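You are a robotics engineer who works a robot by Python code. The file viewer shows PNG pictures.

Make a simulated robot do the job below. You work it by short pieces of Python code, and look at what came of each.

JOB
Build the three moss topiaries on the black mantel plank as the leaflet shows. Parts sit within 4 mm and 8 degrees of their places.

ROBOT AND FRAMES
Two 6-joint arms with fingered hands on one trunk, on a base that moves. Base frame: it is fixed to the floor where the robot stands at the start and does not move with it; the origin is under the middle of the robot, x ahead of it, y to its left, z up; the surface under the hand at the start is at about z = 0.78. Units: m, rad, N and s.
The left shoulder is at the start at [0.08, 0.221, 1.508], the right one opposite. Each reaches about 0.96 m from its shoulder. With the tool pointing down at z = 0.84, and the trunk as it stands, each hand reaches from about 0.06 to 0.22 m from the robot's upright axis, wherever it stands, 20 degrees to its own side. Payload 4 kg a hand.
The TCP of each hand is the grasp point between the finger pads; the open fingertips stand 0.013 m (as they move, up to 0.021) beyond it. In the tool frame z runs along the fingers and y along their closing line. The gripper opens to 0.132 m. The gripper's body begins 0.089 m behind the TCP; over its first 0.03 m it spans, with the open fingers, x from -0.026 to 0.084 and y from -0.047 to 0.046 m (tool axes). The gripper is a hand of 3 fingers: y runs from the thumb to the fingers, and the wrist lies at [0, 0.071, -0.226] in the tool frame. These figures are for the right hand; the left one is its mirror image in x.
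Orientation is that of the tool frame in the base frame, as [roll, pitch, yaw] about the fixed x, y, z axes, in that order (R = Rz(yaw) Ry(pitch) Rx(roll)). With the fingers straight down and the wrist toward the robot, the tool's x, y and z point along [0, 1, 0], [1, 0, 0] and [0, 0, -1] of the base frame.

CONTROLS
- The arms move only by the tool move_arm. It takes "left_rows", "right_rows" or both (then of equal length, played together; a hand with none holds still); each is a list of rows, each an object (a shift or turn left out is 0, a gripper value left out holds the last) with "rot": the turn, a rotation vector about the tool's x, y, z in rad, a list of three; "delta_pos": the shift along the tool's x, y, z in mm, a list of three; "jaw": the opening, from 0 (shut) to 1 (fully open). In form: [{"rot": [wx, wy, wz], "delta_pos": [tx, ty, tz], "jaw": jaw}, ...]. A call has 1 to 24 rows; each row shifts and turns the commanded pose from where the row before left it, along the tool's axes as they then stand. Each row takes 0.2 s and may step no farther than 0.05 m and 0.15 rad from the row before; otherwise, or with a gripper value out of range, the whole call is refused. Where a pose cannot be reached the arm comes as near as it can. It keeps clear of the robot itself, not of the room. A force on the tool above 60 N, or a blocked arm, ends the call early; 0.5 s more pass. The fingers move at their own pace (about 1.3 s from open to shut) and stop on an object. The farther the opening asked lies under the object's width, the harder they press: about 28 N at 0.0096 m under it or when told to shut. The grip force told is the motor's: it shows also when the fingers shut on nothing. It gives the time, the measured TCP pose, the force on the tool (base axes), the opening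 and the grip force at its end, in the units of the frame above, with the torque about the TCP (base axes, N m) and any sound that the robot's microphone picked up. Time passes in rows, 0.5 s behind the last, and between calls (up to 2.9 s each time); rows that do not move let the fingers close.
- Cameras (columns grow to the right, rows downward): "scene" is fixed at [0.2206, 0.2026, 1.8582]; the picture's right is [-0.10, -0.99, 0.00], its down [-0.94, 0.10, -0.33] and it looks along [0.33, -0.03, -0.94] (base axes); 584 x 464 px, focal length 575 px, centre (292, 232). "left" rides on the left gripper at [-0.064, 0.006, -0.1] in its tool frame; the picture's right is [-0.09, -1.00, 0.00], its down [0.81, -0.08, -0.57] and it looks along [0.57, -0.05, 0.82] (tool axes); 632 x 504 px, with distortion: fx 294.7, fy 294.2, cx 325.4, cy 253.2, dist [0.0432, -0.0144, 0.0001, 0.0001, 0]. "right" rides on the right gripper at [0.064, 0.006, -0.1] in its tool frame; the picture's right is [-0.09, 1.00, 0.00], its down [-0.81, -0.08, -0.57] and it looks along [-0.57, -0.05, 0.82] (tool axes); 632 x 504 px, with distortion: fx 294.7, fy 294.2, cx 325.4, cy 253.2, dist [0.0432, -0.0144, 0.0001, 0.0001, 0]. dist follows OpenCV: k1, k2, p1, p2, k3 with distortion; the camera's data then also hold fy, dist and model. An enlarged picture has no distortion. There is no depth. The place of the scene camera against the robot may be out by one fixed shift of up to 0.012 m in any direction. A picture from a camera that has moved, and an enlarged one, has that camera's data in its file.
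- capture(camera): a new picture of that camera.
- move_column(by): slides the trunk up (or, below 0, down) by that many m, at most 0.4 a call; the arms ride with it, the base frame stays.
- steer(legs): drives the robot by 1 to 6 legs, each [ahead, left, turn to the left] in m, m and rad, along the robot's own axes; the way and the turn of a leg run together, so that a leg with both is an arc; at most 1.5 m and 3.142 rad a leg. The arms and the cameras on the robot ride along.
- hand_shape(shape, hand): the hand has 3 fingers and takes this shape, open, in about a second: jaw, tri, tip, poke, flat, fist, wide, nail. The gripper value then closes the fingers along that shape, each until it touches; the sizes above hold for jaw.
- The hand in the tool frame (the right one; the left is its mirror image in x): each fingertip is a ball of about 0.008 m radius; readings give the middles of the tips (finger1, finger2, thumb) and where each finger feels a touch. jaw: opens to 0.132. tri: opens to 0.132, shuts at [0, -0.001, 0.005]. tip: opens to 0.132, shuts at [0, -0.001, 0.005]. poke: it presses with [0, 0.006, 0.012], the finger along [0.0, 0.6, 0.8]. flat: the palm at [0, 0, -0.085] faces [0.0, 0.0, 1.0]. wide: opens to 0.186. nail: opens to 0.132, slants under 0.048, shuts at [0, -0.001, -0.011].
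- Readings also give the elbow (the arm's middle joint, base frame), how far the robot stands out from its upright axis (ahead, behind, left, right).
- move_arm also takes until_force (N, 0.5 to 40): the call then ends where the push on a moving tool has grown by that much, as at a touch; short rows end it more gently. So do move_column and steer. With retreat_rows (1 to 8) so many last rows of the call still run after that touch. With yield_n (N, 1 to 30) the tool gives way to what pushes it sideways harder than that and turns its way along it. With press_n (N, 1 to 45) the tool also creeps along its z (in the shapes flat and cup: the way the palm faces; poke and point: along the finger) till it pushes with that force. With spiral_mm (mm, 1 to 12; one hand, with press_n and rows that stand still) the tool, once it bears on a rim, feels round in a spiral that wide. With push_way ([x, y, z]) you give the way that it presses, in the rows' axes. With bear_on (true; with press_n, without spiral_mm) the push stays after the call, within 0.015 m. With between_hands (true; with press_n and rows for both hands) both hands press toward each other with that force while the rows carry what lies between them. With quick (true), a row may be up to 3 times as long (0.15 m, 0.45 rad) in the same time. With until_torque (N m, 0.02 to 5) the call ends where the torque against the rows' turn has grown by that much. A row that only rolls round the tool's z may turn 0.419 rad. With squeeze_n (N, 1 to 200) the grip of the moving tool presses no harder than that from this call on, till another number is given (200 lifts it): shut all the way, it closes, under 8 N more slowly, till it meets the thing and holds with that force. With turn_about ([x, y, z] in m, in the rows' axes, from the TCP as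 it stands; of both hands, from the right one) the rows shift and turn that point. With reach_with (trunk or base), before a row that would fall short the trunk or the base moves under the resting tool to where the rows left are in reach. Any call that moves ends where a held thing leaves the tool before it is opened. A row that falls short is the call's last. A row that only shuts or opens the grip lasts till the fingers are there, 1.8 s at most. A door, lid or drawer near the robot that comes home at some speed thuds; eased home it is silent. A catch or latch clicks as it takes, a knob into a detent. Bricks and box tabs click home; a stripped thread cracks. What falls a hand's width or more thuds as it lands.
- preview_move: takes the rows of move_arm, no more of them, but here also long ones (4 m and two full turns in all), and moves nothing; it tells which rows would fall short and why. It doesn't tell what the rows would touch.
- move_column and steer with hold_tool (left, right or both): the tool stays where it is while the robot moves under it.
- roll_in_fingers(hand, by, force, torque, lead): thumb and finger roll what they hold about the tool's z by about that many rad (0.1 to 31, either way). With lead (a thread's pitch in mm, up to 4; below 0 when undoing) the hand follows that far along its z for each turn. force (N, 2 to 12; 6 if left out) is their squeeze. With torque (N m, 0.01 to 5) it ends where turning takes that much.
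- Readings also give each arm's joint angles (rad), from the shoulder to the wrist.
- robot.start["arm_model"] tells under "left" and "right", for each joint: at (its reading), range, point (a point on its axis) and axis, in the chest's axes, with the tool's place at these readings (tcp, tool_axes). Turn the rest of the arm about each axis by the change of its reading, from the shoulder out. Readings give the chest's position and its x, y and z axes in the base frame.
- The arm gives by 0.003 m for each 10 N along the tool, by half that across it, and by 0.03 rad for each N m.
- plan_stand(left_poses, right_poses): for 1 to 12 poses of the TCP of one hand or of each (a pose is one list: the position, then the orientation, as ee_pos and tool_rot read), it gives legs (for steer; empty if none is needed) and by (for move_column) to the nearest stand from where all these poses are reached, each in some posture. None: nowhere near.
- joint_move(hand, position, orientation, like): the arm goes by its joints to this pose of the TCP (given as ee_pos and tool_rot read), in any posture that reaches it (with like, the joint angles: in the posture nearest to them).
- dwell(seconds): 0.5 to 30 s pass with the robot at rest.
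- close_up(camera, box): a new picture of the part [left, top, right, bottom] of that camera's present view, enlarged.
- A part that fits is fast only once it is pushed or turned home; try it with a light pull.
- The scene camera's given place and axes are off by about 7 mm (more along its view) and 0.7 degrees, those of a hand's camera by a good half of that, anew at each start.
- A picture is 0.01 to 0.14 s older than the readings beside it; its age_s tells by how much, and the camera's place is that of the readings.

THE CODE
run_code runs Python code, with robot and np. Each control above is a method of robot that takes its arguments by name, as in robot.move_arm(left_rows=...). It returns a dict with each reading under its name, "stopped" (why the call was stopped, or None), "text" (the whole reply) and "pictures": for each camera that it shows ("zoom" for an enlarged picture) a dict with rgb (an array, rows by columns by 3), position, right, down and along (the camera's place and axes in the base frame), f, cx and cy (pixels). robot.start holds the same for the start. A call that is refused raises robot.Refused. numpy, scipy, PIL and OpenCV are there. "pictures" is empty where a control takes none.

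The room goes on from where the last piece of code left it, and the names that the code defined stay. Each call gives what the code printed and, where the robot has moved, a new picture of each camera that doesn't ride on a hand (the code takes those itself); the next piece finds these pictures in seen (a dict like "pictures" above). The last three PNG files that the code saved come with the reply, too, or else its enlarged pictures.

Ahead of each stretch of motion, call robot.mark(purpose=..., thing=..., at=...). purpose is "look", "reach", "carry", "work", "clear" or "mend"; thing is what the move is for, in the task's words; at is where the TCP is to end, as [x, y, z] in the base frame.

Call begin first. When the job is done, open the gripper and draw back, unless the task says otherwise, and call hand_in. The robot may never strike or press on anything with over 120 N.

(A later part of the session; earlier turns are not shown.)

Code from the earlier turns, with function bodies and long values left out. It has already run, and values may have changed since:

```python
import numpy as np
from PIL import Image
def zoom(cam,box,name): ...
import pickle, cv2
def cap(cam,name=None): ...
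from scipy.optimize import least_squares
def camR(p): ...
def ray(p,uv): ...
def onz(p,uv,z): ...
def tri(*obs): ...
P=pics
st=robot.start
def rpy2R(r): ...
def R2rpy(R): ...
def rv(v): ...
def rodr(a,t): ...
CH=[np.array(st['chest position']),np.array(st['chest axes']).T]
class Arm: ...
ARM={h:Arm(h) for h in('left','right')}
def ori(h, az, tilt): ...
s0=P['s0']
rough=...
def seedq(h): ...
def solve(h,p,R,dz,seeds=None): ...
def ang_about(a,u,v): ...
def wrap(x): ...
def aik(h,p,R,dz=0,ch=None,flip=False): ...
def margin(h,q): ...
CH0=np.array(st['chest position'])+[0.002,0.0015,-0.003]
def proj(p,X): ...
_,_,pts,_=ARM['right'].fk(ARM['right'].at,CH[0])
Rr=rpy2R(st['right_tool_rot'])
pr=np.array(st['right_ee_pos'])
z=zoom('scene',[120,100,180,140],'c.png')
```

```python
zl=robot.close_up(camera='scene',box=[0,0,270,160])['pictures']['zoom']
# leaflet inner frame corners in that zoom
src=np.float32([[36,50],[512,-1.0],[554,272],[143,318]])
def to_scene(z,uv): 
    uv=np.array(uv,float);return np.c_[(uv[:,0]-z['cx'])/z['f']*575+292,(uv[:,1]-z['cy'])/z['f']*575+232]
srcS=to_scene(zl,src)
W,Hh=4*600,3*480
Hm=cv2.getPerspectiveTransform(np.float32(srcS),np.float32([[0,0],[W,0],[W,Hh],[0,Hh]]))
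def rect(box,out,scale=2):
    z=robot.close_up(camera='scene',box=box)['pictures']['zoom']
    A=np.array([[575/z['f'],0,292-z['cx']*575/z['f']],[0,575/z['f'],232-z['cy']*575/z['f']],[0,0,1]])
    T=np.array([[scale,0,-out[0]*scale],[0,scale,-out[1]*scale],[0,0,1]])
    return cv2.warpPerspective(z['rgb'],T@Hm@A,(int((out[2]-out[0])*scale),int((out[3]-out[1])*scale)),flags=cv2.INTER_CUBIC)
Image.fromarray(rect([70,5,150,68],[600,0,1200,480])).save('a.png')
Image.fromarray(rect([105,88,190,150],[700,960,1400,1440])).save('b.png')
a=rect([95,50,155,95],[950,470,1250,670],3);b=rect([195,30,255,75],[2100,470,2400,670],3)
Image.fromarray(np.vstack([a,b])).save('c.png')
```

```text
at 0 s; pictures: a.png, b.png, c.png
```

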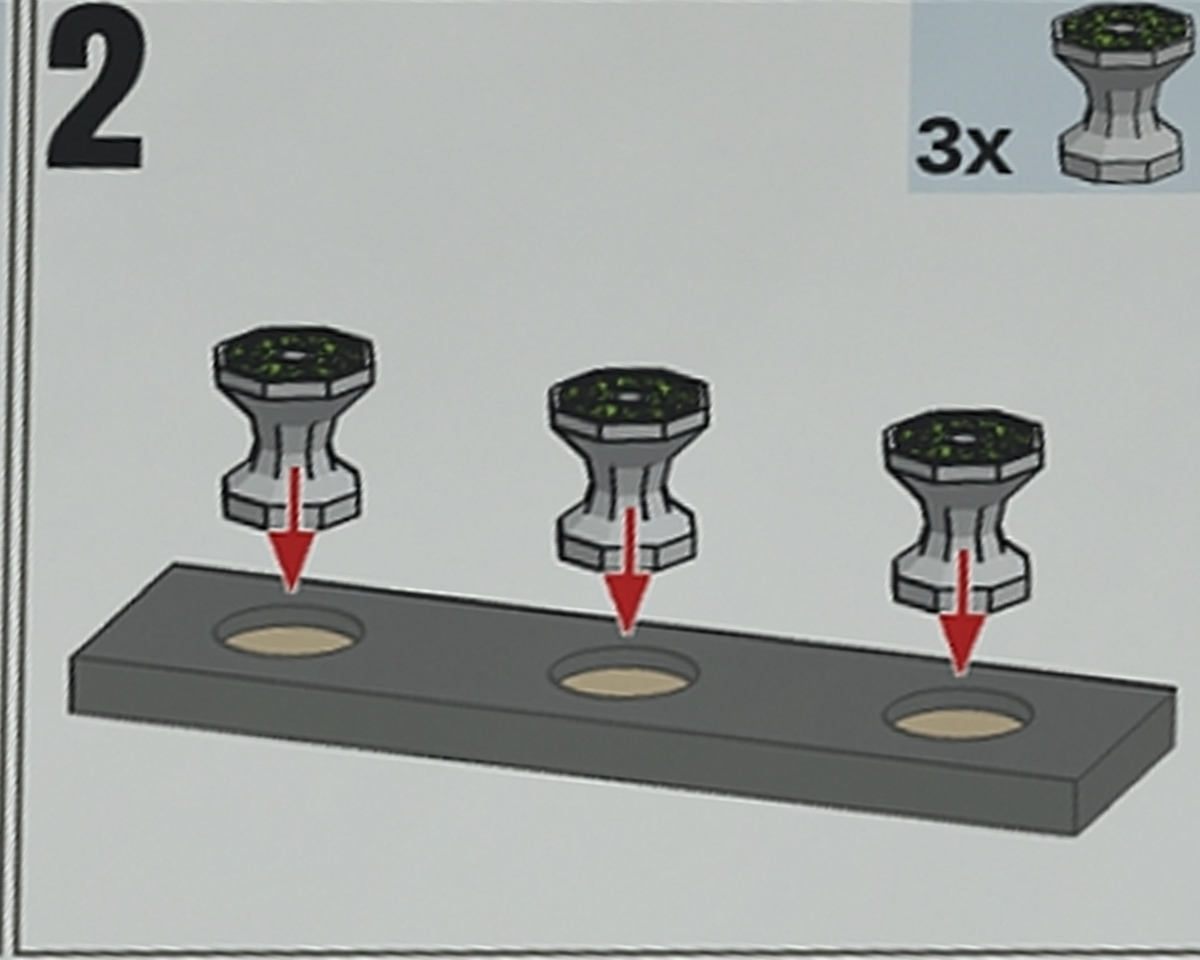

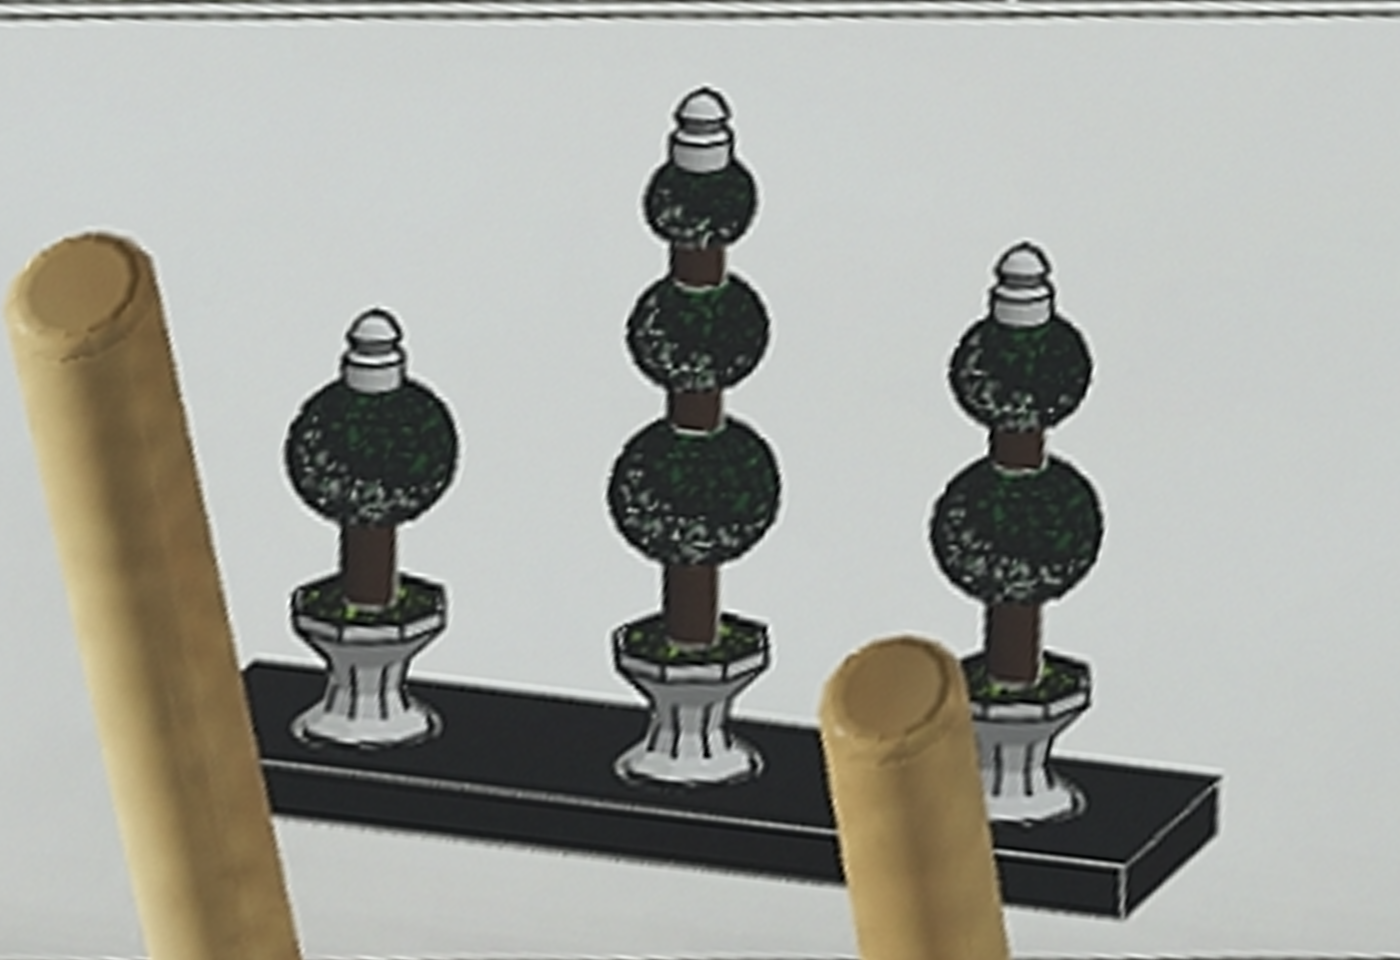

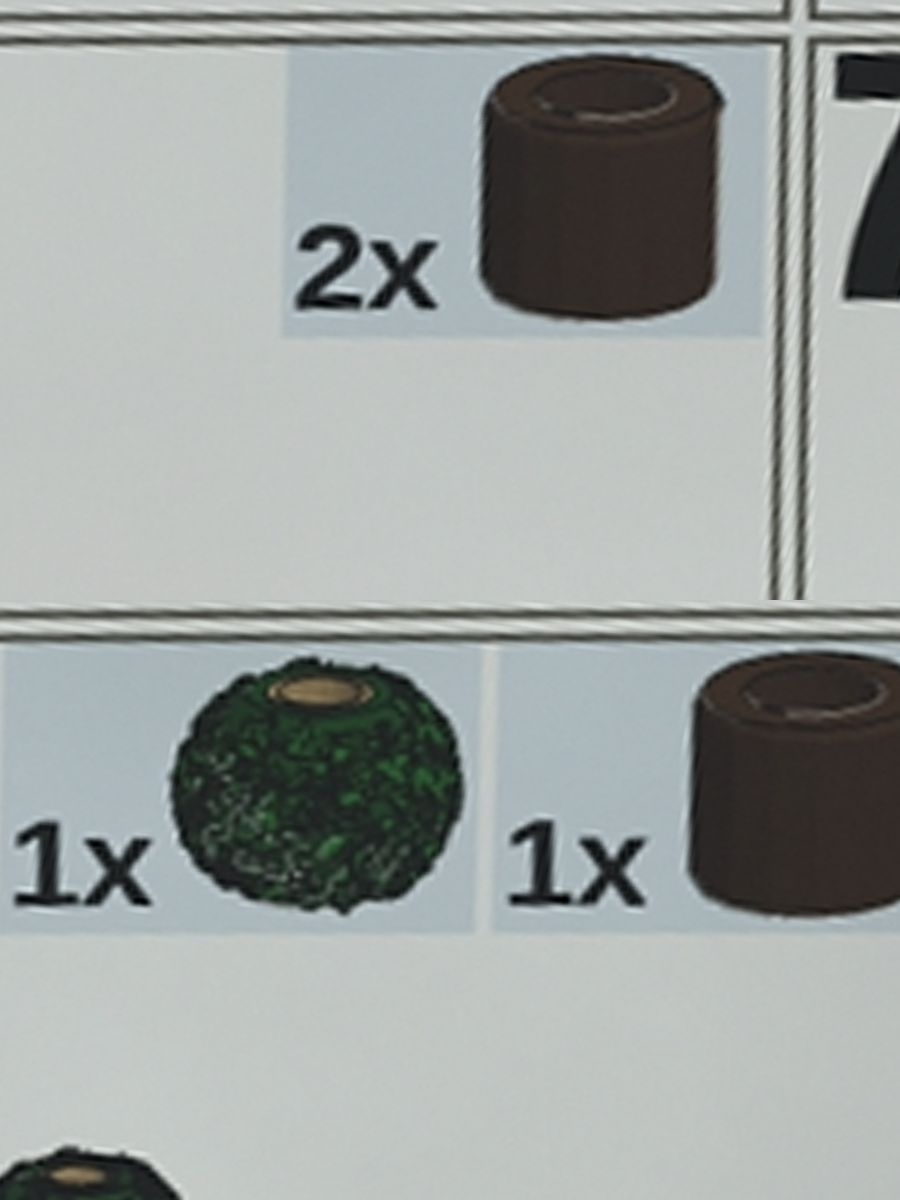

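```python
ZM=0.785
# world: name -> list of (x,y,r,z0,z1)
def cyl(x,y,r,h,z0=None): z0=ZM if z0 is None else z0; return [(x,y,r,z0,z0+h)]
POS={k:onz(s0,uv,z)[:2] for k,(uv,z) in rough.items()}
SZ={'pot':(0.029,0.065),'sl':(0.0095,0.04),'ss':(0.0095,0.02),'lb':(0.03,0.056),'mb':(0.024,0.046),'sb':(0.019,0.036),'f':(0.0105,0.03)}
def kind(k):
    for s in('pot','sl','ss','lb','mb','sb','f'):
        if k.startswith(s): return s
def world0():
    Wd={}
    for k in POS:
        if kind(k): Wd[k]=cyl(*POS[k],*SZ[kind(k)])
    for k,t in(('dS',0.93),('dL',1.04),('dM',0.99)): Wd[k]=cyl(*POS[k],0.005,t-ZM)
    Wd['block']=sum([cyl(0.734,y,0.03,0.036) for y in np.linspace(0.38,0.49,5)],[])
    Wd['plank']=sum([cyl(0.491,y,0.055,0.021) for y in np.linspace(0.03,0.30,8)],[])
    Wd['leaf']=sum([cyl(0.86,y,0.03,0.25) for y in np.linspace(0.2,0.62,9)],[])
    return Wd
def hand_spheres(h,w):
    s=1 if h=='right' else -1;S=[]
    for t in np.linspace(0,1,7):
        y=(w/2+0.008)*(1-t)+0.036*t+0.014*np.sin(np.pi*t);z=0.008-0.098*t;r=0.009+0.002*t
        S+= [(0.012,y,z,r),(-0.012,y,z,r),(0,-y,z,r)]
    for y in(-0.02,0,0.02):
        for z in(-0.113,-0.135): S.append((0,y,z,0.03))
    S+=[(-0.032*s,0,-0.115,0.015),(0.045*s,0.006,-0.108,0.014),(0.07*s,0.006,-0.107,0.019)]
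    for t in np.linspace(0,1,4): S.append((0,0.071*(0.2+0.8*t),-0.16-0.066*t,0.036+0.01*t))
    return np.array(S)
def body(h,p,R,w,dz,q=None):
    q=aik(h,p,R,dz) if q is None else q
    if q is None: return None,None
    S=hand_spheres(h,w);C=np.c_[p+S[:,:3]@R.T,S[:,3]]
    _,_,pts,_=ARM[h].fk(q,CH[0]+[0,0,dz])
    fa=[np.r_[pts[4]+(pts[2]-pts[4])*t,0.042+0.015*t] for t in np.linspace(0,1,10)]
    ua=[np.r_[pts[2]+(pts[1]-pts[2])*t,0.06] for t in np.linspace(0.2,0.8,4)]
    return np.r_[C,fa,ua],q
def clear(B,Wd,skip=(),detail=False):
    best=(1,None,None)
    for k,cs in Wd.items():
        if k in skip: continue
        for x,y,r,z0,z1 in cs:
            dr=np.maximum(np.hypot(B[:,0]-x,B[:,1]-y)-r,0);dz_=np.maximum(np.maximum(B[:,2]-z1,z0-B[:,2]),0)
            d=np.hypot(dr,dz_)-B[:,3];i=d.argmin()
            if d[i]<best[0]:best=(d[i],k,i)
    return best if detail else best[0]
def trees(stage):
    Wd={}
    for k,top,n in(('recL',0.97,1),('recM',1.08,3),('recR',1.03,2)):
        x,y=POS[k];c=[]
        if stage>=2:c+=cyl(x,y,0.029,0.065,0.80)
        if stage>=3:c+=[(x,y,0.005 if stage<9 else 0.011,0.86,top+(0.025 if stage>=9 else 0))]
        if stage>=5:c+=[(x,y,0.03,0.9,0.96)]
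        if stage>=7 and n>1:c+=[(x,y,0.024,0.975,1.025)]
        if stage>=8 and n>2:c+=[(x,y,0.019,1.04,1.075)]
        Wd['T'+k[-1]]=c
    return Wd
ORDER=[('potL',2),('potR',2),('potM',2),('dS',3),('dL',3),('dM',3),('slL',4),('slR1',4),('slR2',4),('lbA',5),('lbB',5),('lbC',5),('ssA',6),('ssC',6),('mbA',7),('mbB',7),('ssB',8),('sb',8),('fA',9),('fB',9),('fC',9)]
GZ={'pot':0.85,'sl':0.815,'ss':0.803,'lb':0.82,'mb':0.815,'sb':0.81,'f':0.803,'dS':0.91,'dL':1.0,'dM':0.96}
OW={'pot':0.08,'sl':0.04,'ss':0.04,'lb':0.08,'mb':0.07,'sb':0.06,'f':0.04}
for dz in(-0.05,-0.12):
  print('dz',dz)
  Wd=world0()
  for k,stg in ORDER:
    Wd.update(trees(stg));kd=kind(k) or k
    for h in('left','right'):
      if (h=='left' and POS[k][1]<0.1) or (h=='right' and POS[k][1]>0.25): continue
      for tilt in((0,30) if kd in('pot','f','dS','dL','dM','sb') else (30,)):
        s=''
        for az in range(0,360,15):
            B,q=body(h,np.r_[POS[k],GZ[kd]],ori(h,az,tilt),OW.get(kd,0.04),dz)
            s+='.' if margin(h,q)<0.05 else ('x' if clear(B,Wd,(k,))<0 else str(min(9,int(clear(B,Wd,(k,))*200))))
            if az%90==75:s+=' '
        print('%5s %5s %2d'%(k,h,tilt),s)
    del Wd[k]
```

```text
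dz -0.05
 potL  left  0 100133 34.531 00001. ...... 
 potL  left 30 ...123 346.32 10x013 ...... 
 potR right  0 4..... ...... .33468 6.5555 
 potR right 30 ...... ....43 233468 .55... 
 potM  left  0 44432. 123555 444... ...554 
 potM  left 30 ..3322 .01344 4443.. ...... 
 potM right  0 44.... ...... ....21 12.555 
 potM right 30 ...... ...... .33101 2.45.. 
   dS  left  0 ...... x010.. ...... ...... 
   dS  left 30 ...... ..210x xxx... ...... 
   dL  left  0 ..3467 6.3211 2..... ...... 
   dL  left 30 ...... 64.212 10124. ...... 
   dM  left  0 ..6898 8.9999 9..... ...... 
   dM  left 30 ...... 8.9999 9999.. ...... 
  slL  left 30 ..9999 9999.9 999998 9....8 
 slR1 right 30 ...... ..x024 3230xx xxxx.. 
 slR2 right 30 ...... ...212 323356 875433 
  lbA  left 30 ....33 221xxx xxxxx. ...... 
  lbB right 30 ...... ...... xxx499 .9.... 
  lbC right 30 xx0xx. .....x xx0024 .30xxx 
  ssA  left 30 xxxxxx xxx.xx xxxxx. .....x 
  ssC right 30 ...... ..xxxx 267889 .9999. 
  mbA  left 30 ....86 421000 00xxxx ...... 
  mbB  left 30 ...... ..0.35 5320.. ...... 
  ssB  left 30 .xxxxx xx1.10 xxxxx. ...... 
   sb  left  0 ...... ...... ...... ...... 
   sb  left 30 ...... ..xxxx ...... ...... 
   sb right  0 ...... ...... ...... ...... 
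   sb right 30 ...... ...... ...... ...... 
   fA  left  0 ....53 1.xxx. ...... ...... 
   fA  left 30 ...... .x.xxx xxx... ...... 
   fB  left  0 ..41xx .xxx.. ...... ...... 
   fB  left 30 ...... 3.xxxx xx.... ...... 
   fB right  0 ...... ...... ...... ...... 
   fB right 30 ...... ...... ...... ...... 
   fC  left  0 10xxxx .xxxxx xxxxxx xxxx12 
   fC  left 30 ...xxx x.xxxx xxxxxx ...... 
   fC right  0 ...... ...... ...... ...... 
   fC right 30 ...... ...... ...xxx x..... 
dz -0.12
 potL  left  0 ..0133 34.531 000... ...... 
 potL  left 30 ...123 34..32 10x01. ...... 
 potR right  0 434... .....3 333468 6.5555 
 potR right 30 ...... ...643 233468 .556.. 
 potM  left  0 44432. .23555 4..... .....4 
 potM  left 30 333322 .01344 444... ...... 
 potM right  0 4445.. ...... ..4321 12.555 
 potM right 30 ...... .....3 333101 22.56. 
   dS  left  0 ....1x x..0xx ...... ...... 
   dS  left 30 ...... .4.10x xxxx.. ...... 
   dL  left  0 .23467 6.3211 21.... ...... 
   dL  left 30 ...... 6.3212 10124. ...... 
   dM  left  0 456898 8.9999 99.... ...... 
   dM  left 30 .....7 8.9999 99989. ...... 
  slL  left 30 ...999 999.99 999998 ...... 
 slR1 right 30 ...... ....24 3230xx .xxx12 
 slR2 right 30 234... ....12 323356 .75433 
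  lbA  left 30 ...333 2.1xxx xxxx.. ...... 
  lbB right 30 ...... .....x xxx499 9.99.. 
  lbC right 30 x..... ...... xx0024 5.0xxx 
  ssA  left 30 ..xxxx xx.xxx xxxx.. ...... 
  ssC right 30 9..... ....xx 267889 .99999 
  mbA  left 30 023686 42.000 00xxx. .....0 
  mbB  left 30 ...... xx.235 53200. ...... 
  ssB  left 30 ...xxx xx.210 xxxx.. ...... 
   sb  left  0 ..xxx. xxxx.. ...... ...... 
   sb  left 30 ...... .xxxxx xx.... ...... 
   sb right  0 ...... ...... ...... ...... 
   sb right 30 ...... ...... ...xx2 ...... 
   fA  left  0 .02332 0.xxxx 1..... ...... 
   fA  left 30 ...... xxxxxx xxxx.. ...... 
   fB  left  0 4321xx .xxxxx x..... ...... 
   fB  left 30 .....0 x.xxxx xxxx.. ...... 
   fB right  0 ...... ...... ...... ...... 
   fB right 30 ...... ...... ....xx ...... 
   fC  left  0 xxxxxx .xxxxx xx.... .....x 
   fC  left 30 .0xxxx x.xxxx xxxx.. ...... 
   fC right  0 x..... ...... ...... xxx.xx 
   fC right 30 ...... ...... .xxxxx xx....
at 0 s; pictures: none, as the robot has not moved
```

```python
print([onz(P['sF'],uv,0.805) for uv in((28,194),(524,147),(541,276),(35,324))])
print([onz(P['sA'],uv,0.82) for uv in((59,209),(320,185),(323,258),(60,282))])
print([onz(s0,uv,0.785) for uv in((61,151),(260,127),(103,163),(477,129),(516,306),(104,346))])
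def clear(B,Wd,skip=(),detail=False):
    best=(1,None,None)
    for k,cs in Wd.items():
        if k in skip: continue
        for c in cs:
            if c[0]=='box':
                lo,hi=np.array(c[1]),np.array(c[2]);d=np.linalg.norm(np.maximum(np.maximum(lo-B[:,:3],B[:,:3]-hi),0),axis=1)-B[:,3]
            elif c[0]=='sph':
                d=np.linalg.norm(B[:,:3]-np.array(c[1]),axis=1)-c[2]-B[:,3]
            else:
                x,y,r,z0,z1=c
                dr=np.maximum(np.hypot(B[:,0]-x,B[:,1]-y)-r,0);dz_=np.maximum(np.maximum(B[:,2]-z1,z0-B[:,2]),0)
                d=np.hypot(dr,dz_)-B[:,3]
            i=d.argmin()
            if d[i]<best[0]:best=(round(float(d[i]),4),k,int(i))
    return best if detail else best[0]
def world0():
    Wd={}
    for k in POS:
        kd=kind(k)
        if kd in('lb','mb','sb'): Wd[k]=[('sph',(*POS[k],ZM+SZ[kd][1]/2),SZ[kd][0])]
        elif kd: Wd[k]=cyl(*POS[k],*SZ[kd])
    for k,t in(('dS',0.93),('dL',1.04),('dM',0.99)): Wd[k]=cyl(*POS[k],0.005,t-ZM)
    Wd['block']=[('box',(0.71,0.356,ZM),(0.76,0.516,0.82))]
    Wd['plank']=[('box',(0.443,-0.016,ZM),(0.539,0.346,0.805))]
    Wd['leaf']=[('box',(0.82,0.2,ZM),(0.95,0.65,0.85)),('box',(0.85,0.2,ZM),(0.95,0.65,1.05))]
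    return Wd
def trees(stage,fin=()):
    Wd={}
    for k,top,n in(('recL',0.97,1),('recM',1.08,3),('recR',1.03,2)):
        x,y=POS[k];c=[]
        if stage>=2:c+=cyl(x,y,0.029,0.065,0.80)
        if stage>=3:c+=[(x,y,0.005,0.86,top)]
        if k[-1] in fin:c+=[(x,y,0.011,top-0.01,top+0.022)]
        if stage>=5:c+=[('sph',(x,y,0.93),0.03)]
        if stage>=7 and n>1:c+=[('sph',(x,y,1.0),0.024)]
        if stage>=8 and n>2:c+=[('sph',(x,y,1.055),0.019)]
        Wd['T'+k[-1]]=c
    return Wd
def scan(h,p,tilt,w,dz,Wd,skip,zs=(0,)):
    s=''
    for az in range(0,360,15):
        c=1;ok=True
        for z in zs:
            B,q=body(h,np.array(p)+[0,0,z],ori(h,az,tilt),w,dz)
            if margin(h,q)<0.04: ok=False;break
            c=min(c,clear(B,Wd,skip))
        s+='.' if not ok else('x' if c<0 else str(min(9,int(c*200))))
        if az%90==75:s+=' '
    return s
Wd=world0()
for k,stg in ORDER:
    Wd.update(trees(stg));kd=kind(k) or k
    if k in('dS','ssA','ssB','sb','fA','fB','fC','lbA','mbA'):
      for h in('left','right'):
        if (h=='left' and POS[k][1]<0.1) or (h=='right' and POS[k][1]>0.25): continue
        for tilt in(0,15,30):
            print('%5s %5s %2d'%(k,h,tilt),' | '.join(scan(h,np.r_[POS[k],GZ[kd]],tilt,OW.get(kd,0.04),dz,Wd,(k,)) for dz in(0.03,-0.04,-0.11,-0.18)))
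    del Wd[k]
print('placing')
for k,zs in(('recL',(0.87,1.03)),('recM',(0.88,1.13)),('recR',(0.88,1.08))):
    for h in('left','right'):
        for tilt in(0,15,30):
            print('%5s %5s %2d'%(k,h,tilt),' | '.join(scan(h,np.r_[POS[k],0],tilt,0.06,dz,trees(5),('T'+k[-1],),zs) for dz in(0.03,-0.04,-0.11,-0.18)))
```

```text
[array([0.5404, 0.3451, 0.805 ]), array([ 0.5392, -0.0147,  0.805 ]), array([ 0.4435, -0.0117,  0.805 ]), array([0.4457, 0.3449, 0.805 ])]
[array([0.7592, 0.5158, 0.82  ]), array([0.7592, 0.3556, 0.82  ]), array([0.7097, 0.3559, 0.82  ]), array([0.71  , 0.5151, 0.82  ])]
[array([0.8182, 0.6239, 0.785 ]), array([0.8323, 0.2078, 0.785 ]), array([0.7816, 0.537 , 0.785 ]), array([ 0.781 , -0.2467,  0.785 ]), array([ 0.4015, -0.2418,  0.785 ]), array([0.4055, 0.533 , 0.785 ])]
   dS  left  0 ...... ...... ...... ......  | ...... x010.. ...... ......  | ....10 x.10xx ...... ......  | ...010 x..0xx x..... ...... 
   dS  left 15 ...... ...... ...... ......  | ...... ...10x x..... ......  | ...... 54.10x xxx... ......  | .....5 54.10x xxxx.. ...... 
   dS  left 30 ...... .....x x..... ......  | ...... ...10x xxx... ......  | ...... .4.10x xxxx.. ......  | ...... .4.10x xxxxx. ...... 
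  lbA  left  0 ..6543 431010 ...... ......  | 466543 43101x 0026.. ....12  | 466543 .31010 xx02.. ....12  | 444333 ..1010 xx.... ...... 
  lbA  left 15 .....3 3.101x xxx... ......  | ..6543 3.101x xxxxx. ......  | 366543 3.101x xxxx.. ..3..1  | 355543 ..101x xxx... ...... 
  lbA  left 30 ...... 33.xxx xxx... ......  | .....4 331xxx xxxxx. ......  | ...544 3.1xxx xxxx.. ......  | .56544 3.1xxx xxx... ...... 
  ssA  left  0 xxxxx1 0xxxxx xxxxxx xxxxxx  | xxxxx1 0.xxxx xxxxx. .....x  | xxxxx1 0.xxxx xxx... ......  | ..xxx1 0.xxxx xx.... ...... 
  ssA  left 15 xxxxx1 xx.xxx xxxxxx xxx...  | xxxxx1 xx.xxx xxxxx. .....x  | .xxxx1 xx.xxx xxxx.. ......  | ..xxx1 xx.xxx xxx... ...... 
  ssA  left 30 ....x0 xxx.xx xxxxxx x.....  | .xxxx0 xxx.xx xxxxxx ....x.  | ..xxx0 xx.xxx xxxxx. ......  | ...xx0 xx.xxx xxxx.. ...... 
  mbA  left  0 002469 642100 0002.. ......  | 002469 642100 000201 ...310  | 002469 6.2100 0002.. ......  | .02469 6..100 000... ...... 
  mbA  left 15 ...468 64.100 0001xx ......  | 002468 64.100 0001xx 1.4310  | .02468 64.100 0001.. ......  | ..2468 6..100 000... ...... 
  mbA  left 30 ...... 642.00 00xxxx ......  | ....68 642100 00xxxx xx....  | .01368 64.100 00xxx. ......  | ...368 64.100 00xx.. ...... 
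  ssB  left  0 20xxxx x.0121 0xxxxx xxxxx0  | 20xxxx x.0121 0xxx.. .....0  | .0xxxx x.0121 0xx... ......  | ..xxxx x.0121 0x.... ...... 
  ssB  left 15 xxxxxx xx.121 xxxxxx xxxxxx  | xxxxxx xx.121 xxxxx. ......  | ..xxxx xx.121 xxxx.. ......  | ...xxx xx.121 xxx... ...... 
  ssB  left 30 ..xxxx xxx.21 xxxxxx xxxx..  | .xxxxx xxx.21 xxxxx. ......  | ..xxxx xx.121 xxxx.. ......  | ....xx xx.121 xxxx.. ...... 
   sb  left  0 ...... ...... ...... ......  | ...... ...... ...... ......  | ..xxxx xxx1.. ...... ......  | xxxxx. xxxxx0 ...... ...... 
   sb  left 15 ...... ...... ...... ......  | ...... .xxx.. ...... ......  | ....3x .xxxxx 3..... ......  | ...xxx .xxxxx xx.... ...... 
   sb  left 30 ...... ...... ...... ......  | ...... .0xxxx ...... ......  | ...... xxxxxx xx.... ......  | .....1 .xxxxx xxx... ...... 
   sb right  0 ...... ...... ...... ......  | ...... ...... ...... ......  | ...... ...... ...... ......  | ...... ...... ...... ...... 
   sb right 15 ...... ...... ...... ......  | ...... ...... ...... ......  | ...... ...... ...... ......  | ...... ...... ....x0 3..... 
   sb right 30 ...... ...... ...... ......  | ...... ...... ...... ......  | ...... ...... ....0. ......  | ...... ...... ..xxx0 6..... 
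   fA  left  0 ...... ...... ...... ......  | ....54 3.xx.. ...... ......  | .12454 3.xxx0 1..... ......  | x12432 1.xxx0 124... .....x 
   fA  left 15 ...... ...... ...... ......  | ...... 20xxx0 1..... ......  | ....54 2.xxx0 111... ......  | ...454 2.xxx0 110x1. ...... 
   fA  left 30 ...... ...... ...... ......  | ...... ...xxx 10x... ......  | ...... 0xxxxx 0xxx.. ......  | .....2 0.xxxx xxxxx. ...... 
   fB  left  0 ...... ...... ...... ......  | ...41x .xxx.. ...... ......  | 6421xx .xxxxx x..... ......  | 3320xx .xxxxx xxx... ....32 
   fB  left 15 ...... ...... ...... ......  | .....7 30xxxx x..... ......  | ...854 .0xxxx xxx... ......  | .65421 .xxxxx xxxxx. ...... 
   fB  left 30 ...... ....x. ...... ......  | ...... 9.4xxx xx.... ......  | .....7 2.0xxx xxx... ......  | ....4x .xxxxx xxxxx. ...... 
   fB right  0 ...... ...... ...... ......  | ...... ...... ...... ......  | ...... ...... ...... ......  | ...... ...... ...... ...... 
   fB right 15 ...... ...... ...... ......  | ...... ...... ...... ......  | ...... ...... ...... ......  | ...... ...... .....x x0.... 
   fB right 30 ...... ...... ...... ......  | ...... ...... ...... ......  | ...... ...... ...... ......  | ...... ...... ..xxxx x..... 
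   fC  left  0 310xxx .xxxxx x..... ......  | 310xxx .xxxxx xxxxxx xx0124  | 310xxx .xxxxx xxx... ....24  | 000xxx .xxxxx x..... ...... 
   fC  left 15 ...0xx x.xxxx xxx... ......  | 3100xx xxxxxx xxxxxx ......  | 3100xx .xxxxx xxx... ....24  | 0xxxxx .xxxxx xx.... ...... 
   fC  left 30 .....x xxxxxx xxx... ......  | ...0xx x.xxxx xxxxx. ......  | .100xx x.xxxx xxxx.. ......  | .1xxxx ..xxxx xxx... ...... 
   fC right  0 ...... ...... ...... ......  | ...... ...... ...... ......  | 0..... ...... ...... xxx.xx  | xx0... ...... ....xx xxx.xx 
   fC right 15 ...... ...... ...... ......  | ...... ...... ...... ......  | ...... ...... ...xxx xx.x..  | ...... ...... .xxxxx xxxxxx 
   fC right 30 ...... ...... ...... ......  | ...... ...... ....xx x.....  | ...... ...... ..xxxx xx....  | ...... ...... xxxxxx xx.x.. 
placing
 recL  left  0 .68999 ..9731 x..... ......  | ..8999 ..9731 ...... ......  | ...999 ..973. ...... ......  | .....9 ..9... ...... ...... 
 recL  left 15 ..9999 9.9986 40.... ......  | ...999 ..9986 4..... ......  | ....99 ..9986 ...... ......  | ...... ..998. ...... ...... 
 recL  left 30 ...999 9..987 652... ......  | ...999 ...987 65.... ......  | ....9. ..9987 65.... ......  | ...... ..9987 6..... ...... 
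 recL right  0 ...... ...... ...... ......  | xx.... ...... ...... 345..1  | xxxx.. ...... ....75 345..0  | xxxx.. ...... ....75 345..0 
 recL right 15 ...... ...... ...... xxx...  | ...... ...... ...74x xxx.xx  | x..... ...... ...74x xxx..x  | xx.... ...... ...74x xxx..x 
 recL right 30 ...... ...... ....2x xx....  | ...... ...... ..432x xxx...  | ...... ...... ..432x xxx...  | ...... ...... ..432x xxx..x 
 recM  left  0 .5687. .6886. ...... ......  | ...87. .68... ...... ......  | ...... ...... ...... ......  | ...... ...... ...... ...... 
 recM  left 15 ..453. .15765 ...... ......  | ...5.. .1576. ...... ......  | ...... ...... ...... ......  | ...... ...... ...... ...... 
 recM  left 30 ...21. ..3445 6..... ......  | ...... .x3445 ...... ......  | .....x .x3.4. ...... ......  | ...... ...... ...... ...... 
 recM right  0 556... ...... ...896 557.65  | 55.... ...... ....96 557.65  | 5..... ...... .....6 55..65  | ...... ...... ...... .5...5 
 recM right 15 5..... ...... ...751 xx..45  | 55.... ...... ...751 xx3..5  | 4..... ...... ....51 xx3..4  | ...... ...... ...... xx3..1 
 recM right 30 ...... ...... ..443x xx..3.  | ...... ...... ..443x xx...5  | 3..... ...... ...43x xx...2  | ...... ...... ....3x xxx... 
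 recR  left  0 1147.. 56898. ...... .....1  | 1147.. 5689.. ...... ......  | ..47.. 56.... ...... ......  | ...... ...... ...... ...... 
 recR  left 15 0xxx.. x15765 ...... ......  | .xxx.. x1576. ...... ......  | ..x... x15... ...... ......  | ...... ...... ...... ...... 
 recR  left 30 .xxx.. .x3445 ...... ......  | ..x... xx3445 ...... ......  | ..x... xx344. ...... ......  | ...... xx34.. ...... ...... 
 recR right  0 568... ...... ...799 99.986  | 56.... ...... ....99 99.986  | ...... ...... .....9 99..86  | ...... ...... ...... ...... 
 recR right 15 65.... ...... ..7999 99.997  | 6..... ...... ...999 99..97  | ...... ...... ....99 99..97  | ...... ...... ...... 99.... 
 recR right 30 ...... ...... .78999 9..998  | ...... ...... ..8999 9...98  | ...... ...... ..8999 99...8  | ...... ...... ...999 99....
at 0 s; pictures: none, as the robot has not moved
```

```python
from scipy import ndimage as ndi
from PIL import ImageDraw
CAL={c:np.zeros(6) for c in('scene','left','right')}   # correction in camera frame: rotvec, shift
def corr(p,cam,cal=None):
    c=CAL[cam] if cal is None else cal
    R=camR(p);R2=R@rv(c[:3]);q=dict(p);q['position']=np.array(p['position'])+R@c[3:]
    q['right'],q['down'],q['along']=R2.T;return q
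NOW={}   # present full view per camera
VID={'scene':0,'left':0,'right':0}
def look(cam,name=None):
    NOW[cam]=cap(cam,name);return NOW[cam]
def zoom_at(cam,X,half):
    p=corr(NOW[cam],cam);X=np.array(X,float);R=camR(p)
    uv=proj(p,[X+half*R[:,0],X-half*R[:,0],X+half*R[:,1],X-half*R[:,1]]);c=proj(p,X)[0]
    H,Wi=p['rgb'].shape[:2]
    if not(0<c[0]<Wi and 0<c[1]<H) or (X-p['position'])@p['along']<0.02: return None
    hh=max(np.abs(uv-c).max(),H/12);hw=hh*Wi/H
    hh=min(hh,H/2);hw=min(hw,Wi/2)
    l=np.clip(c[0]-hw,0,Wi-2*hw);t=np.clip(c[1]-hh,0,H-2*hh)
    return robot.close_up(camera=cam,box=[float(l),float(t),float(l+2*hw),float(t+2*hh)])['pictures']['zoom']
def rectify(z,cam,X,half,n=(0,0,1),N=240):
    p=corr(z,cam);n=np.array(n,float);n/=np.linalg.norm(n)
    e1=np.array([0,-1.,0]);e1-=n*(e1@n);e1/=np.linalg.norm(e1);e2=np.cross(e1,n)
    g=(np.arange(N)-(N-1)/2)*2*half/N;U,V=np.meshgrid(g,g)
    Q=np.array(X)+U.reshape(-1,1)*e1+V.reshape(-1,1)*e2
    uv=(proj(p,Q)-0.5).reshape(N,N,2).astype(np.float32)
    return cv2.remap(z['rgb'],uv[...,0],uv[...,1],cv2.INTER_LINEAR),e1,e2,2*half/N
def chan(im,mode):
    f=im.astype(float)
    return {'r':f[...,0],'b':f[...,2],'g':f.mean(2),'rb':f[...,0]-f[...,2],'rg':f[...,0]-0.6*f[...,1],'log':60*np.log(f.mean(2)+8),'gr':f[...,1]-f[...,0]}[mode]
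def fitcircle(im,r0,sign,mode,search,rtol=0.15,arc=None):
    g=ndi.gaussian_filter(chan(im,mode),1.5);N=len(g);c0=(N-1)/2
    gy,gx=np.gradient(g);th=np.linspace(0,2*np.pi,90,endpoint=False)
    if arc is not None: th=th[np.abs(wrap(th-arc[0]))<arc[1]]
    cs,sn=np.cos(th),np.sin(th)
    best=(-1e9,);o=np.arange(-search,search+1,2.)
    CX,CY=[a.ravel() for a in np.meshgrid(o+c0,o+c0)]
    for r in np.arange(r0*(1-rtol),r0*(1+rtol)+.1,1.5):
        xi=np.clip(np.round(CX[:,None]+r*cs).astype(int),0,N-1);yi=np.clip(np.round(CY[:,None]+r*sn).astype(int),0,N-1)
        v=(gx[yi,xi]*cs+gy[yi,xi]*sn);v=np.abs(v) if sign==0 else v*sign
        s=(np.sign(v)*np.sqrt(np.abs(v))).mean(1);i=s.argmax()
        if s[i]>best[0]:best=(s[i],CX[i],CY[i],r)
    x=np.array(best[1:])
    for win in(4,3):
        rr=x[2]+np.arange(-win,win+.01,0.25);px=x[0]+rr[None]*cs[:,None];py=x[1]+rr[None]*sn[:,None]
        v=(ndi.map_coordinates(gx,[py,px],order=1)*cs[:,None]+ndi.map_coordinates(gy,[py,px],order=1)*sn[:,None]);v=np.abs(v) if sign==0 else v*sign
        j=v.argmax(1);w=v.max(1);ok=(j>0)&(j<len(rr)-1)&(w>0.2*np.median(w))
        ex,ey=px[np.arange(len(th)),j][ok],py[np.arange(len(th)),j][ok]
        if ok.sum()<8: break
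        s=least_squares(lambda a:np.hypot(ex-a[0],ey-a[1])-a[2],x,loss='cauchy',f_scale=0.7);x=s.x
    return x,float(np.mean(np.abs(np.hypot(ex-x[0],ey-x[1])-x[2])<1.2)*ok.mean()) if ok.sum()>=8 else 0.
# feature kinds: radius, sign, channel
FK={'ball':(0.0075,-1,'r'),'pot':(0.0075,-1,'b'),'slv':(0.0057,1,'log'),'rec':(0.025,0,'g'),'dow':(0.004,0,'g'),'peg':(0.003,0,'g')}
TILES=[]
def ring(cam,X,fk,search=0.006,n=(0,0,1),label='',r=None,arc=None,rtol=0.15,spec=None):
    r0,sign,mode=spec or FK[fk];r0=r or r0;half=r0*1.35+search
    z=zoom_at(cam,X,half*1.1)
    if z is None: return None
    im,e1,e2,s=rectify(z,cam,X,half,n)
    x,qual=fitcircle(im,r0/s,sign,mode,search/s,rtol,arc)
    C=np.array(X)+(x[0]-119.5)*s*e1+(x[1]-119.5)*s*e2
    p=corr(z,cam);c=(C-p['position'])@camR(p)
    I=Image.fromarray(im);d=ImageDraw.Draw(I)
    for t in np.linspace(0,2*np.pi,24,endpoint=False):
        u,v=x[0]+x[2]*np.cos(t),x[1]+x[2]*np.sin(t);d.ellipse([u-1,v-1,u+1,v+1],fill=(255,0,255))
    d.text((3,3),'%s %s r%.2f q%.2f'%(cam[0],label,x[2]*s*1000,qual),fill=(255,255,0));TILES.append(np.array(I))
    return dict(cam=cam,pos=np.array(z['position']),R=camR(z),dir=c/np.linalg.norm(c),ang=x[2]*s/np.linalg.norm(c),C=C,r=x[2]*s,q=qual,name=label,vid=(cam,VID[cam]))
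def montage(name='m.png',cols=6):
    global TILES
    if not TILES:return
    T=TILES+[np.zeros_like(TILES[0])]*(-len(TILES)%min(cols,len(TILES)));cols=min(cols,len(TILES))
    Image.fromarray(np.vstack([np.hstack(T[i:i+cols]) for i in range(0,len(T),cols)])).save(name);TILES=[]
look('scene');look('right');look('left')
FEAT={};FKIND={}
for k,(uv,z) in rough.items():
    kd=kind(k)
    fk={'pot':'pot','sl':'slv','ss':'slv','lb':'ball','mb':'ball','sb':'ball'}.get(kd) or('rec' if k.startswith('rec') else None)
    if fk: FEAT[k]=onz(s0,uv,z);FKIND[k]=fk
FEAT['dS']=np.array([0.7347,0.4856,0.9296]);FEAT['dL']=np.array([0.7346,0.4363,1.0382]);FEAT['dM']=np.array([0.7343,0.3862,0.9899])
for k in('dS','dL','dM'):FKIND[k]='dow'
OBS=[]
for k in FEAT:
    o=ring('scene',FEAT[k],FKIND[k],0.005 if FKIND[k]!='dow' else 0.002,label=k);OBS.append(o);FEAT[k]=o['C'];print(k,o['C'],round(o['r']*1000,2),round(o['q'],2))
montage('a.png')
```

```text
potL [0.5016 0.4739 0.85  ] 7.43 0.83
potM [0.5908 0.1514 0.85  ] 7.45 0.91
potR [ 0.6799 -0.0932  0.85  ] 7.5 0.89
recL [0.4924 0.2855 0.805 ] 25.26 0.74
recM [0.493 0.161 0.805] 21.2 0.47
recR [0.492  0.0412 0.805 ] 21.79 0.5
slL [0.4268 0.4937 0.825 ] 5.5 0.89
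ssA [0.4759 0.3708 0.805 ] 5.54 0.88
ssB [0.4232 0.3435 0.805 ] 5.52 0.91
mbA [0.53   0.4005 0.828 ] 7.14 0.91
mbB [0.6513 0.4535 0.828 ] 7.1 0.77
lbA [0.6154 0.2842 0.84  ] 7.12 0.91
sb [0.733  0.1232 0.82  ] 7.11 0.91
lbB [0.6628 0.0121 0.84  ] 7.15 0.97
lbC [ 0.4798 -0.0589  0.84  ] 7.17 0.99
slR1 [ 0.6036 -0.1449  0.825 ] 5.55 0.98
slR2 [ 0.556  -0.1525  0.825 ] 5.55 0.98
ssC [ 0.5622 -0.0906  0.805 ] 5.55 0.98
dS [0.735  0.4868 0.9296] 3.88 0.5
dL [0.7348 0.4367 1.0382] 3.99 0.6
dM [0.7348 0.3865 0.9899] 4.04 0.57
at 0 s; pictures: a.png
```

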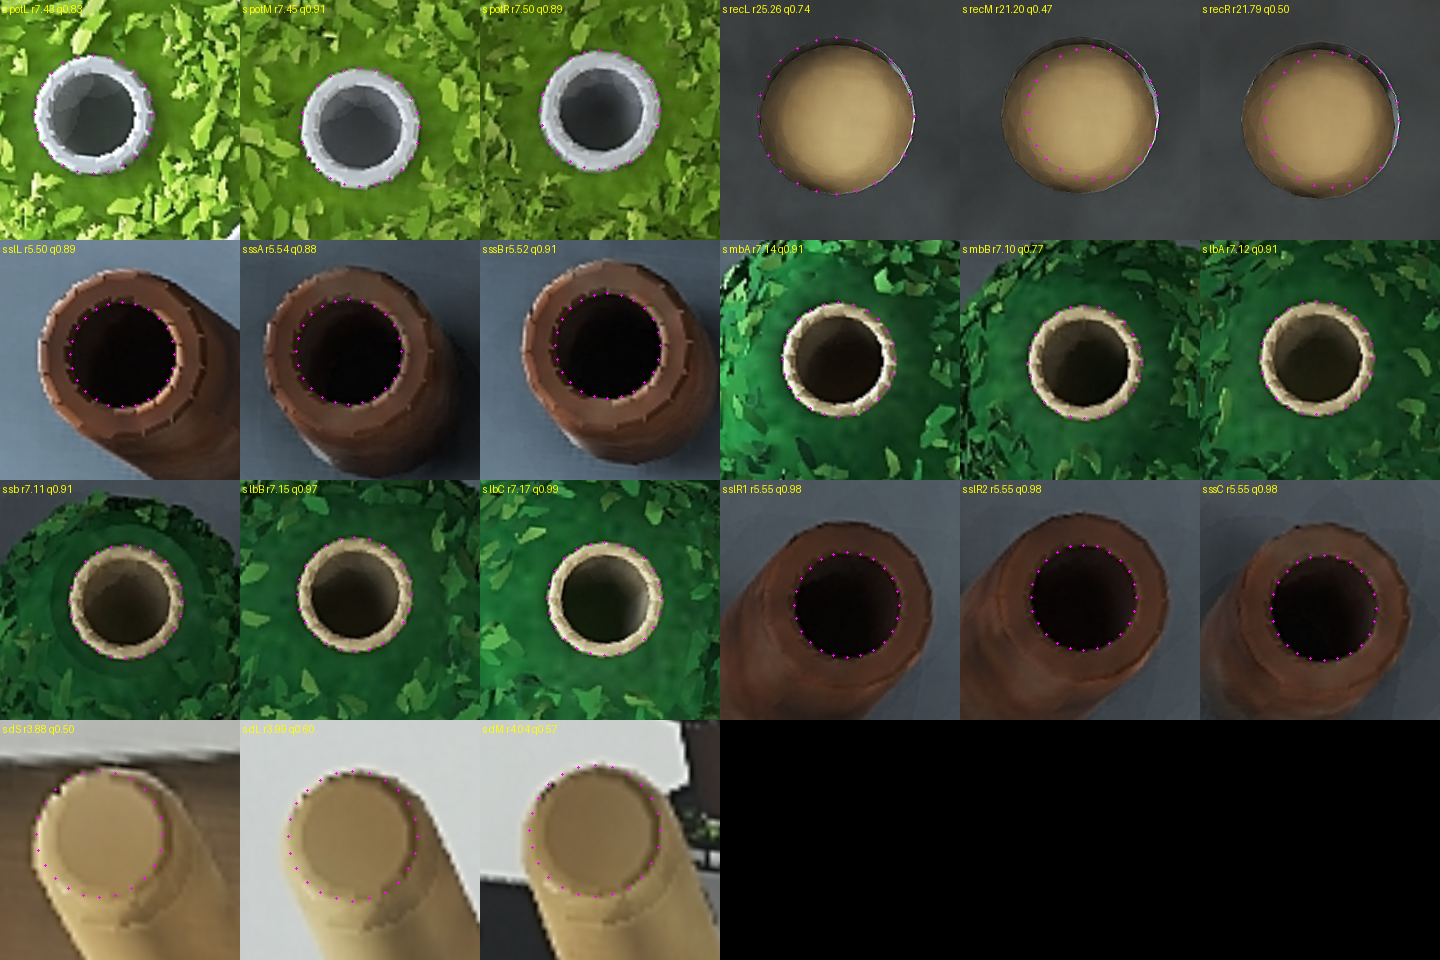

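```python
FK['rec']=(0.0252,0,'g');FK['dow']=(0.0034,0,'g');FK['ball']=(0.00715,-1,'r');FK['slv']=(0.00555,1,'log')
RT={'rec':0.02,'dow':0.06,'ball':0.08,'pot':0.08,'slv':0.08}
OBS=[o for o in OBS if FKIND[o['name']] not in('rec','dow')]
FEAT['recM']=onz(s0,(297,279),.805);FEAT['recR']=onz(s0,(360,272),.805)
for k in FEAT:
    if FKIND[k] in('rec','dow'):
        o=ring('scene',FEAT[k],FKIND[k],0.004 if FKIND[k]!='dow' else 0.002,label=k,rtol=RT[FKIND[k]]);OBS.append(o);FEAT[k]=o['C'];print(k,o['C'],round(o['r']*1000,2),round(o['q'],2))
for k in('potR','lbB','lbC','slR1','slR2','ssC'):
    o=ring('right',FEAT[k]+[0.003,-0.006,0],FKIND[k],0.008,label=k);OBS.append(o);print(k,o['C'],round(o['r']*1000,2),round(o['q'],2))
montage('a.png')
def octa(cam,X,n=(0,0,1),search=0.002):
    z=zoom_at(cam,X,0.04);im,e1,e2,s=rectify(z,cam,X,0.036,n,N=400)
    g=ndi.gaussian_filter(chan(im,'b'),1.2);gy,gx=np.gradient(g);best=(-1e9,)
    t=np.linspace(-0.35,0.35,9)
    for a in np.radians(np.arange(0,45,0.5)):
        th=a+np.arange(8)*np.pi/4;cs,sn=np.cos(th)[:,None],np.sin(th)[:,None]
        for r in np.arange(0.021,0.027,0.0002)/s:
            px=199.5+r*(cs-t*sn);py=199.5+r*(sn+t*cs)
            v=ndi.map_coordinates(gx,[py,px],order=1)*cs+ndi.map_coordinates(gy,[py,px],order=1)*sn
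            sc=np.sqrt(np.maximum(v,0)).mean()
            if sc>best[0]:best=(sc,a,r)
    _,a,r=best;d=np.cos(a)*e1+np.sin(a)*e2
    I=Image.fromarray(im);D=ImageDraw.Draw(I);th=a+np.pi/8+np.arange(9)*np.pi/4
    D.line([(199.5+r/np.cos(np.pi/8)*np.cos(u),199.5+r/np.cos(np.pi/8)*np.sin(u)) for u in th],fill=(255,0,255));TILES.append(np.array(I))
    return np.degrees(np.arctan2(d[1],d[0]))%45,r*s
POTYAW={}
for k in('potL','potM','potR'): POTYAW[k]=octa('scene',FEAT[k]);print(k,'flat normal',POTYAW[k])
montage('b.png')
```

```text
recL [0.4925 0.2855 0.805 ] 25.25 0.73
recM [0.4921 0.1652 0.805 ] 25.23 0.81
recR [0.4918 0.0449 0.805 ] 25.21 0.62
dS [0.7353 0.4869 0.9296] 3.57 0.34
dL [0.7351 0.4365 1.0382] 3.67 0.37
dM [0.7352 0.3863 0.9899] 3.68 0.3
potR [ 0.6822 -0.1031  0.85  ] 7.4 1.0
lbB [0.664  0.0026 0.84  ] 7.18 1.0
lbC [ 0.4785 -0.0679  0.84  ] 7.25 1.0
slR1 [ 0.6053 -0.154   0.825 ] 5.51 1.0
slR2 [ 0.5577 -0.1614  0.825 ] 5.51 1.0
ssC [ 0.562  -0.0997  0.805 ] 5.58 1.0
potL flat normal (np.float64(2.5), np.float64(0.02279999999999999))
potM flat normal (np.float64(5.5), np.float64(0.02299999999999999))
potR flat normal (np.float64(5.0), np.float64(0.02299999999999999))
at 0 s; pictures: a.png, b.png
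```

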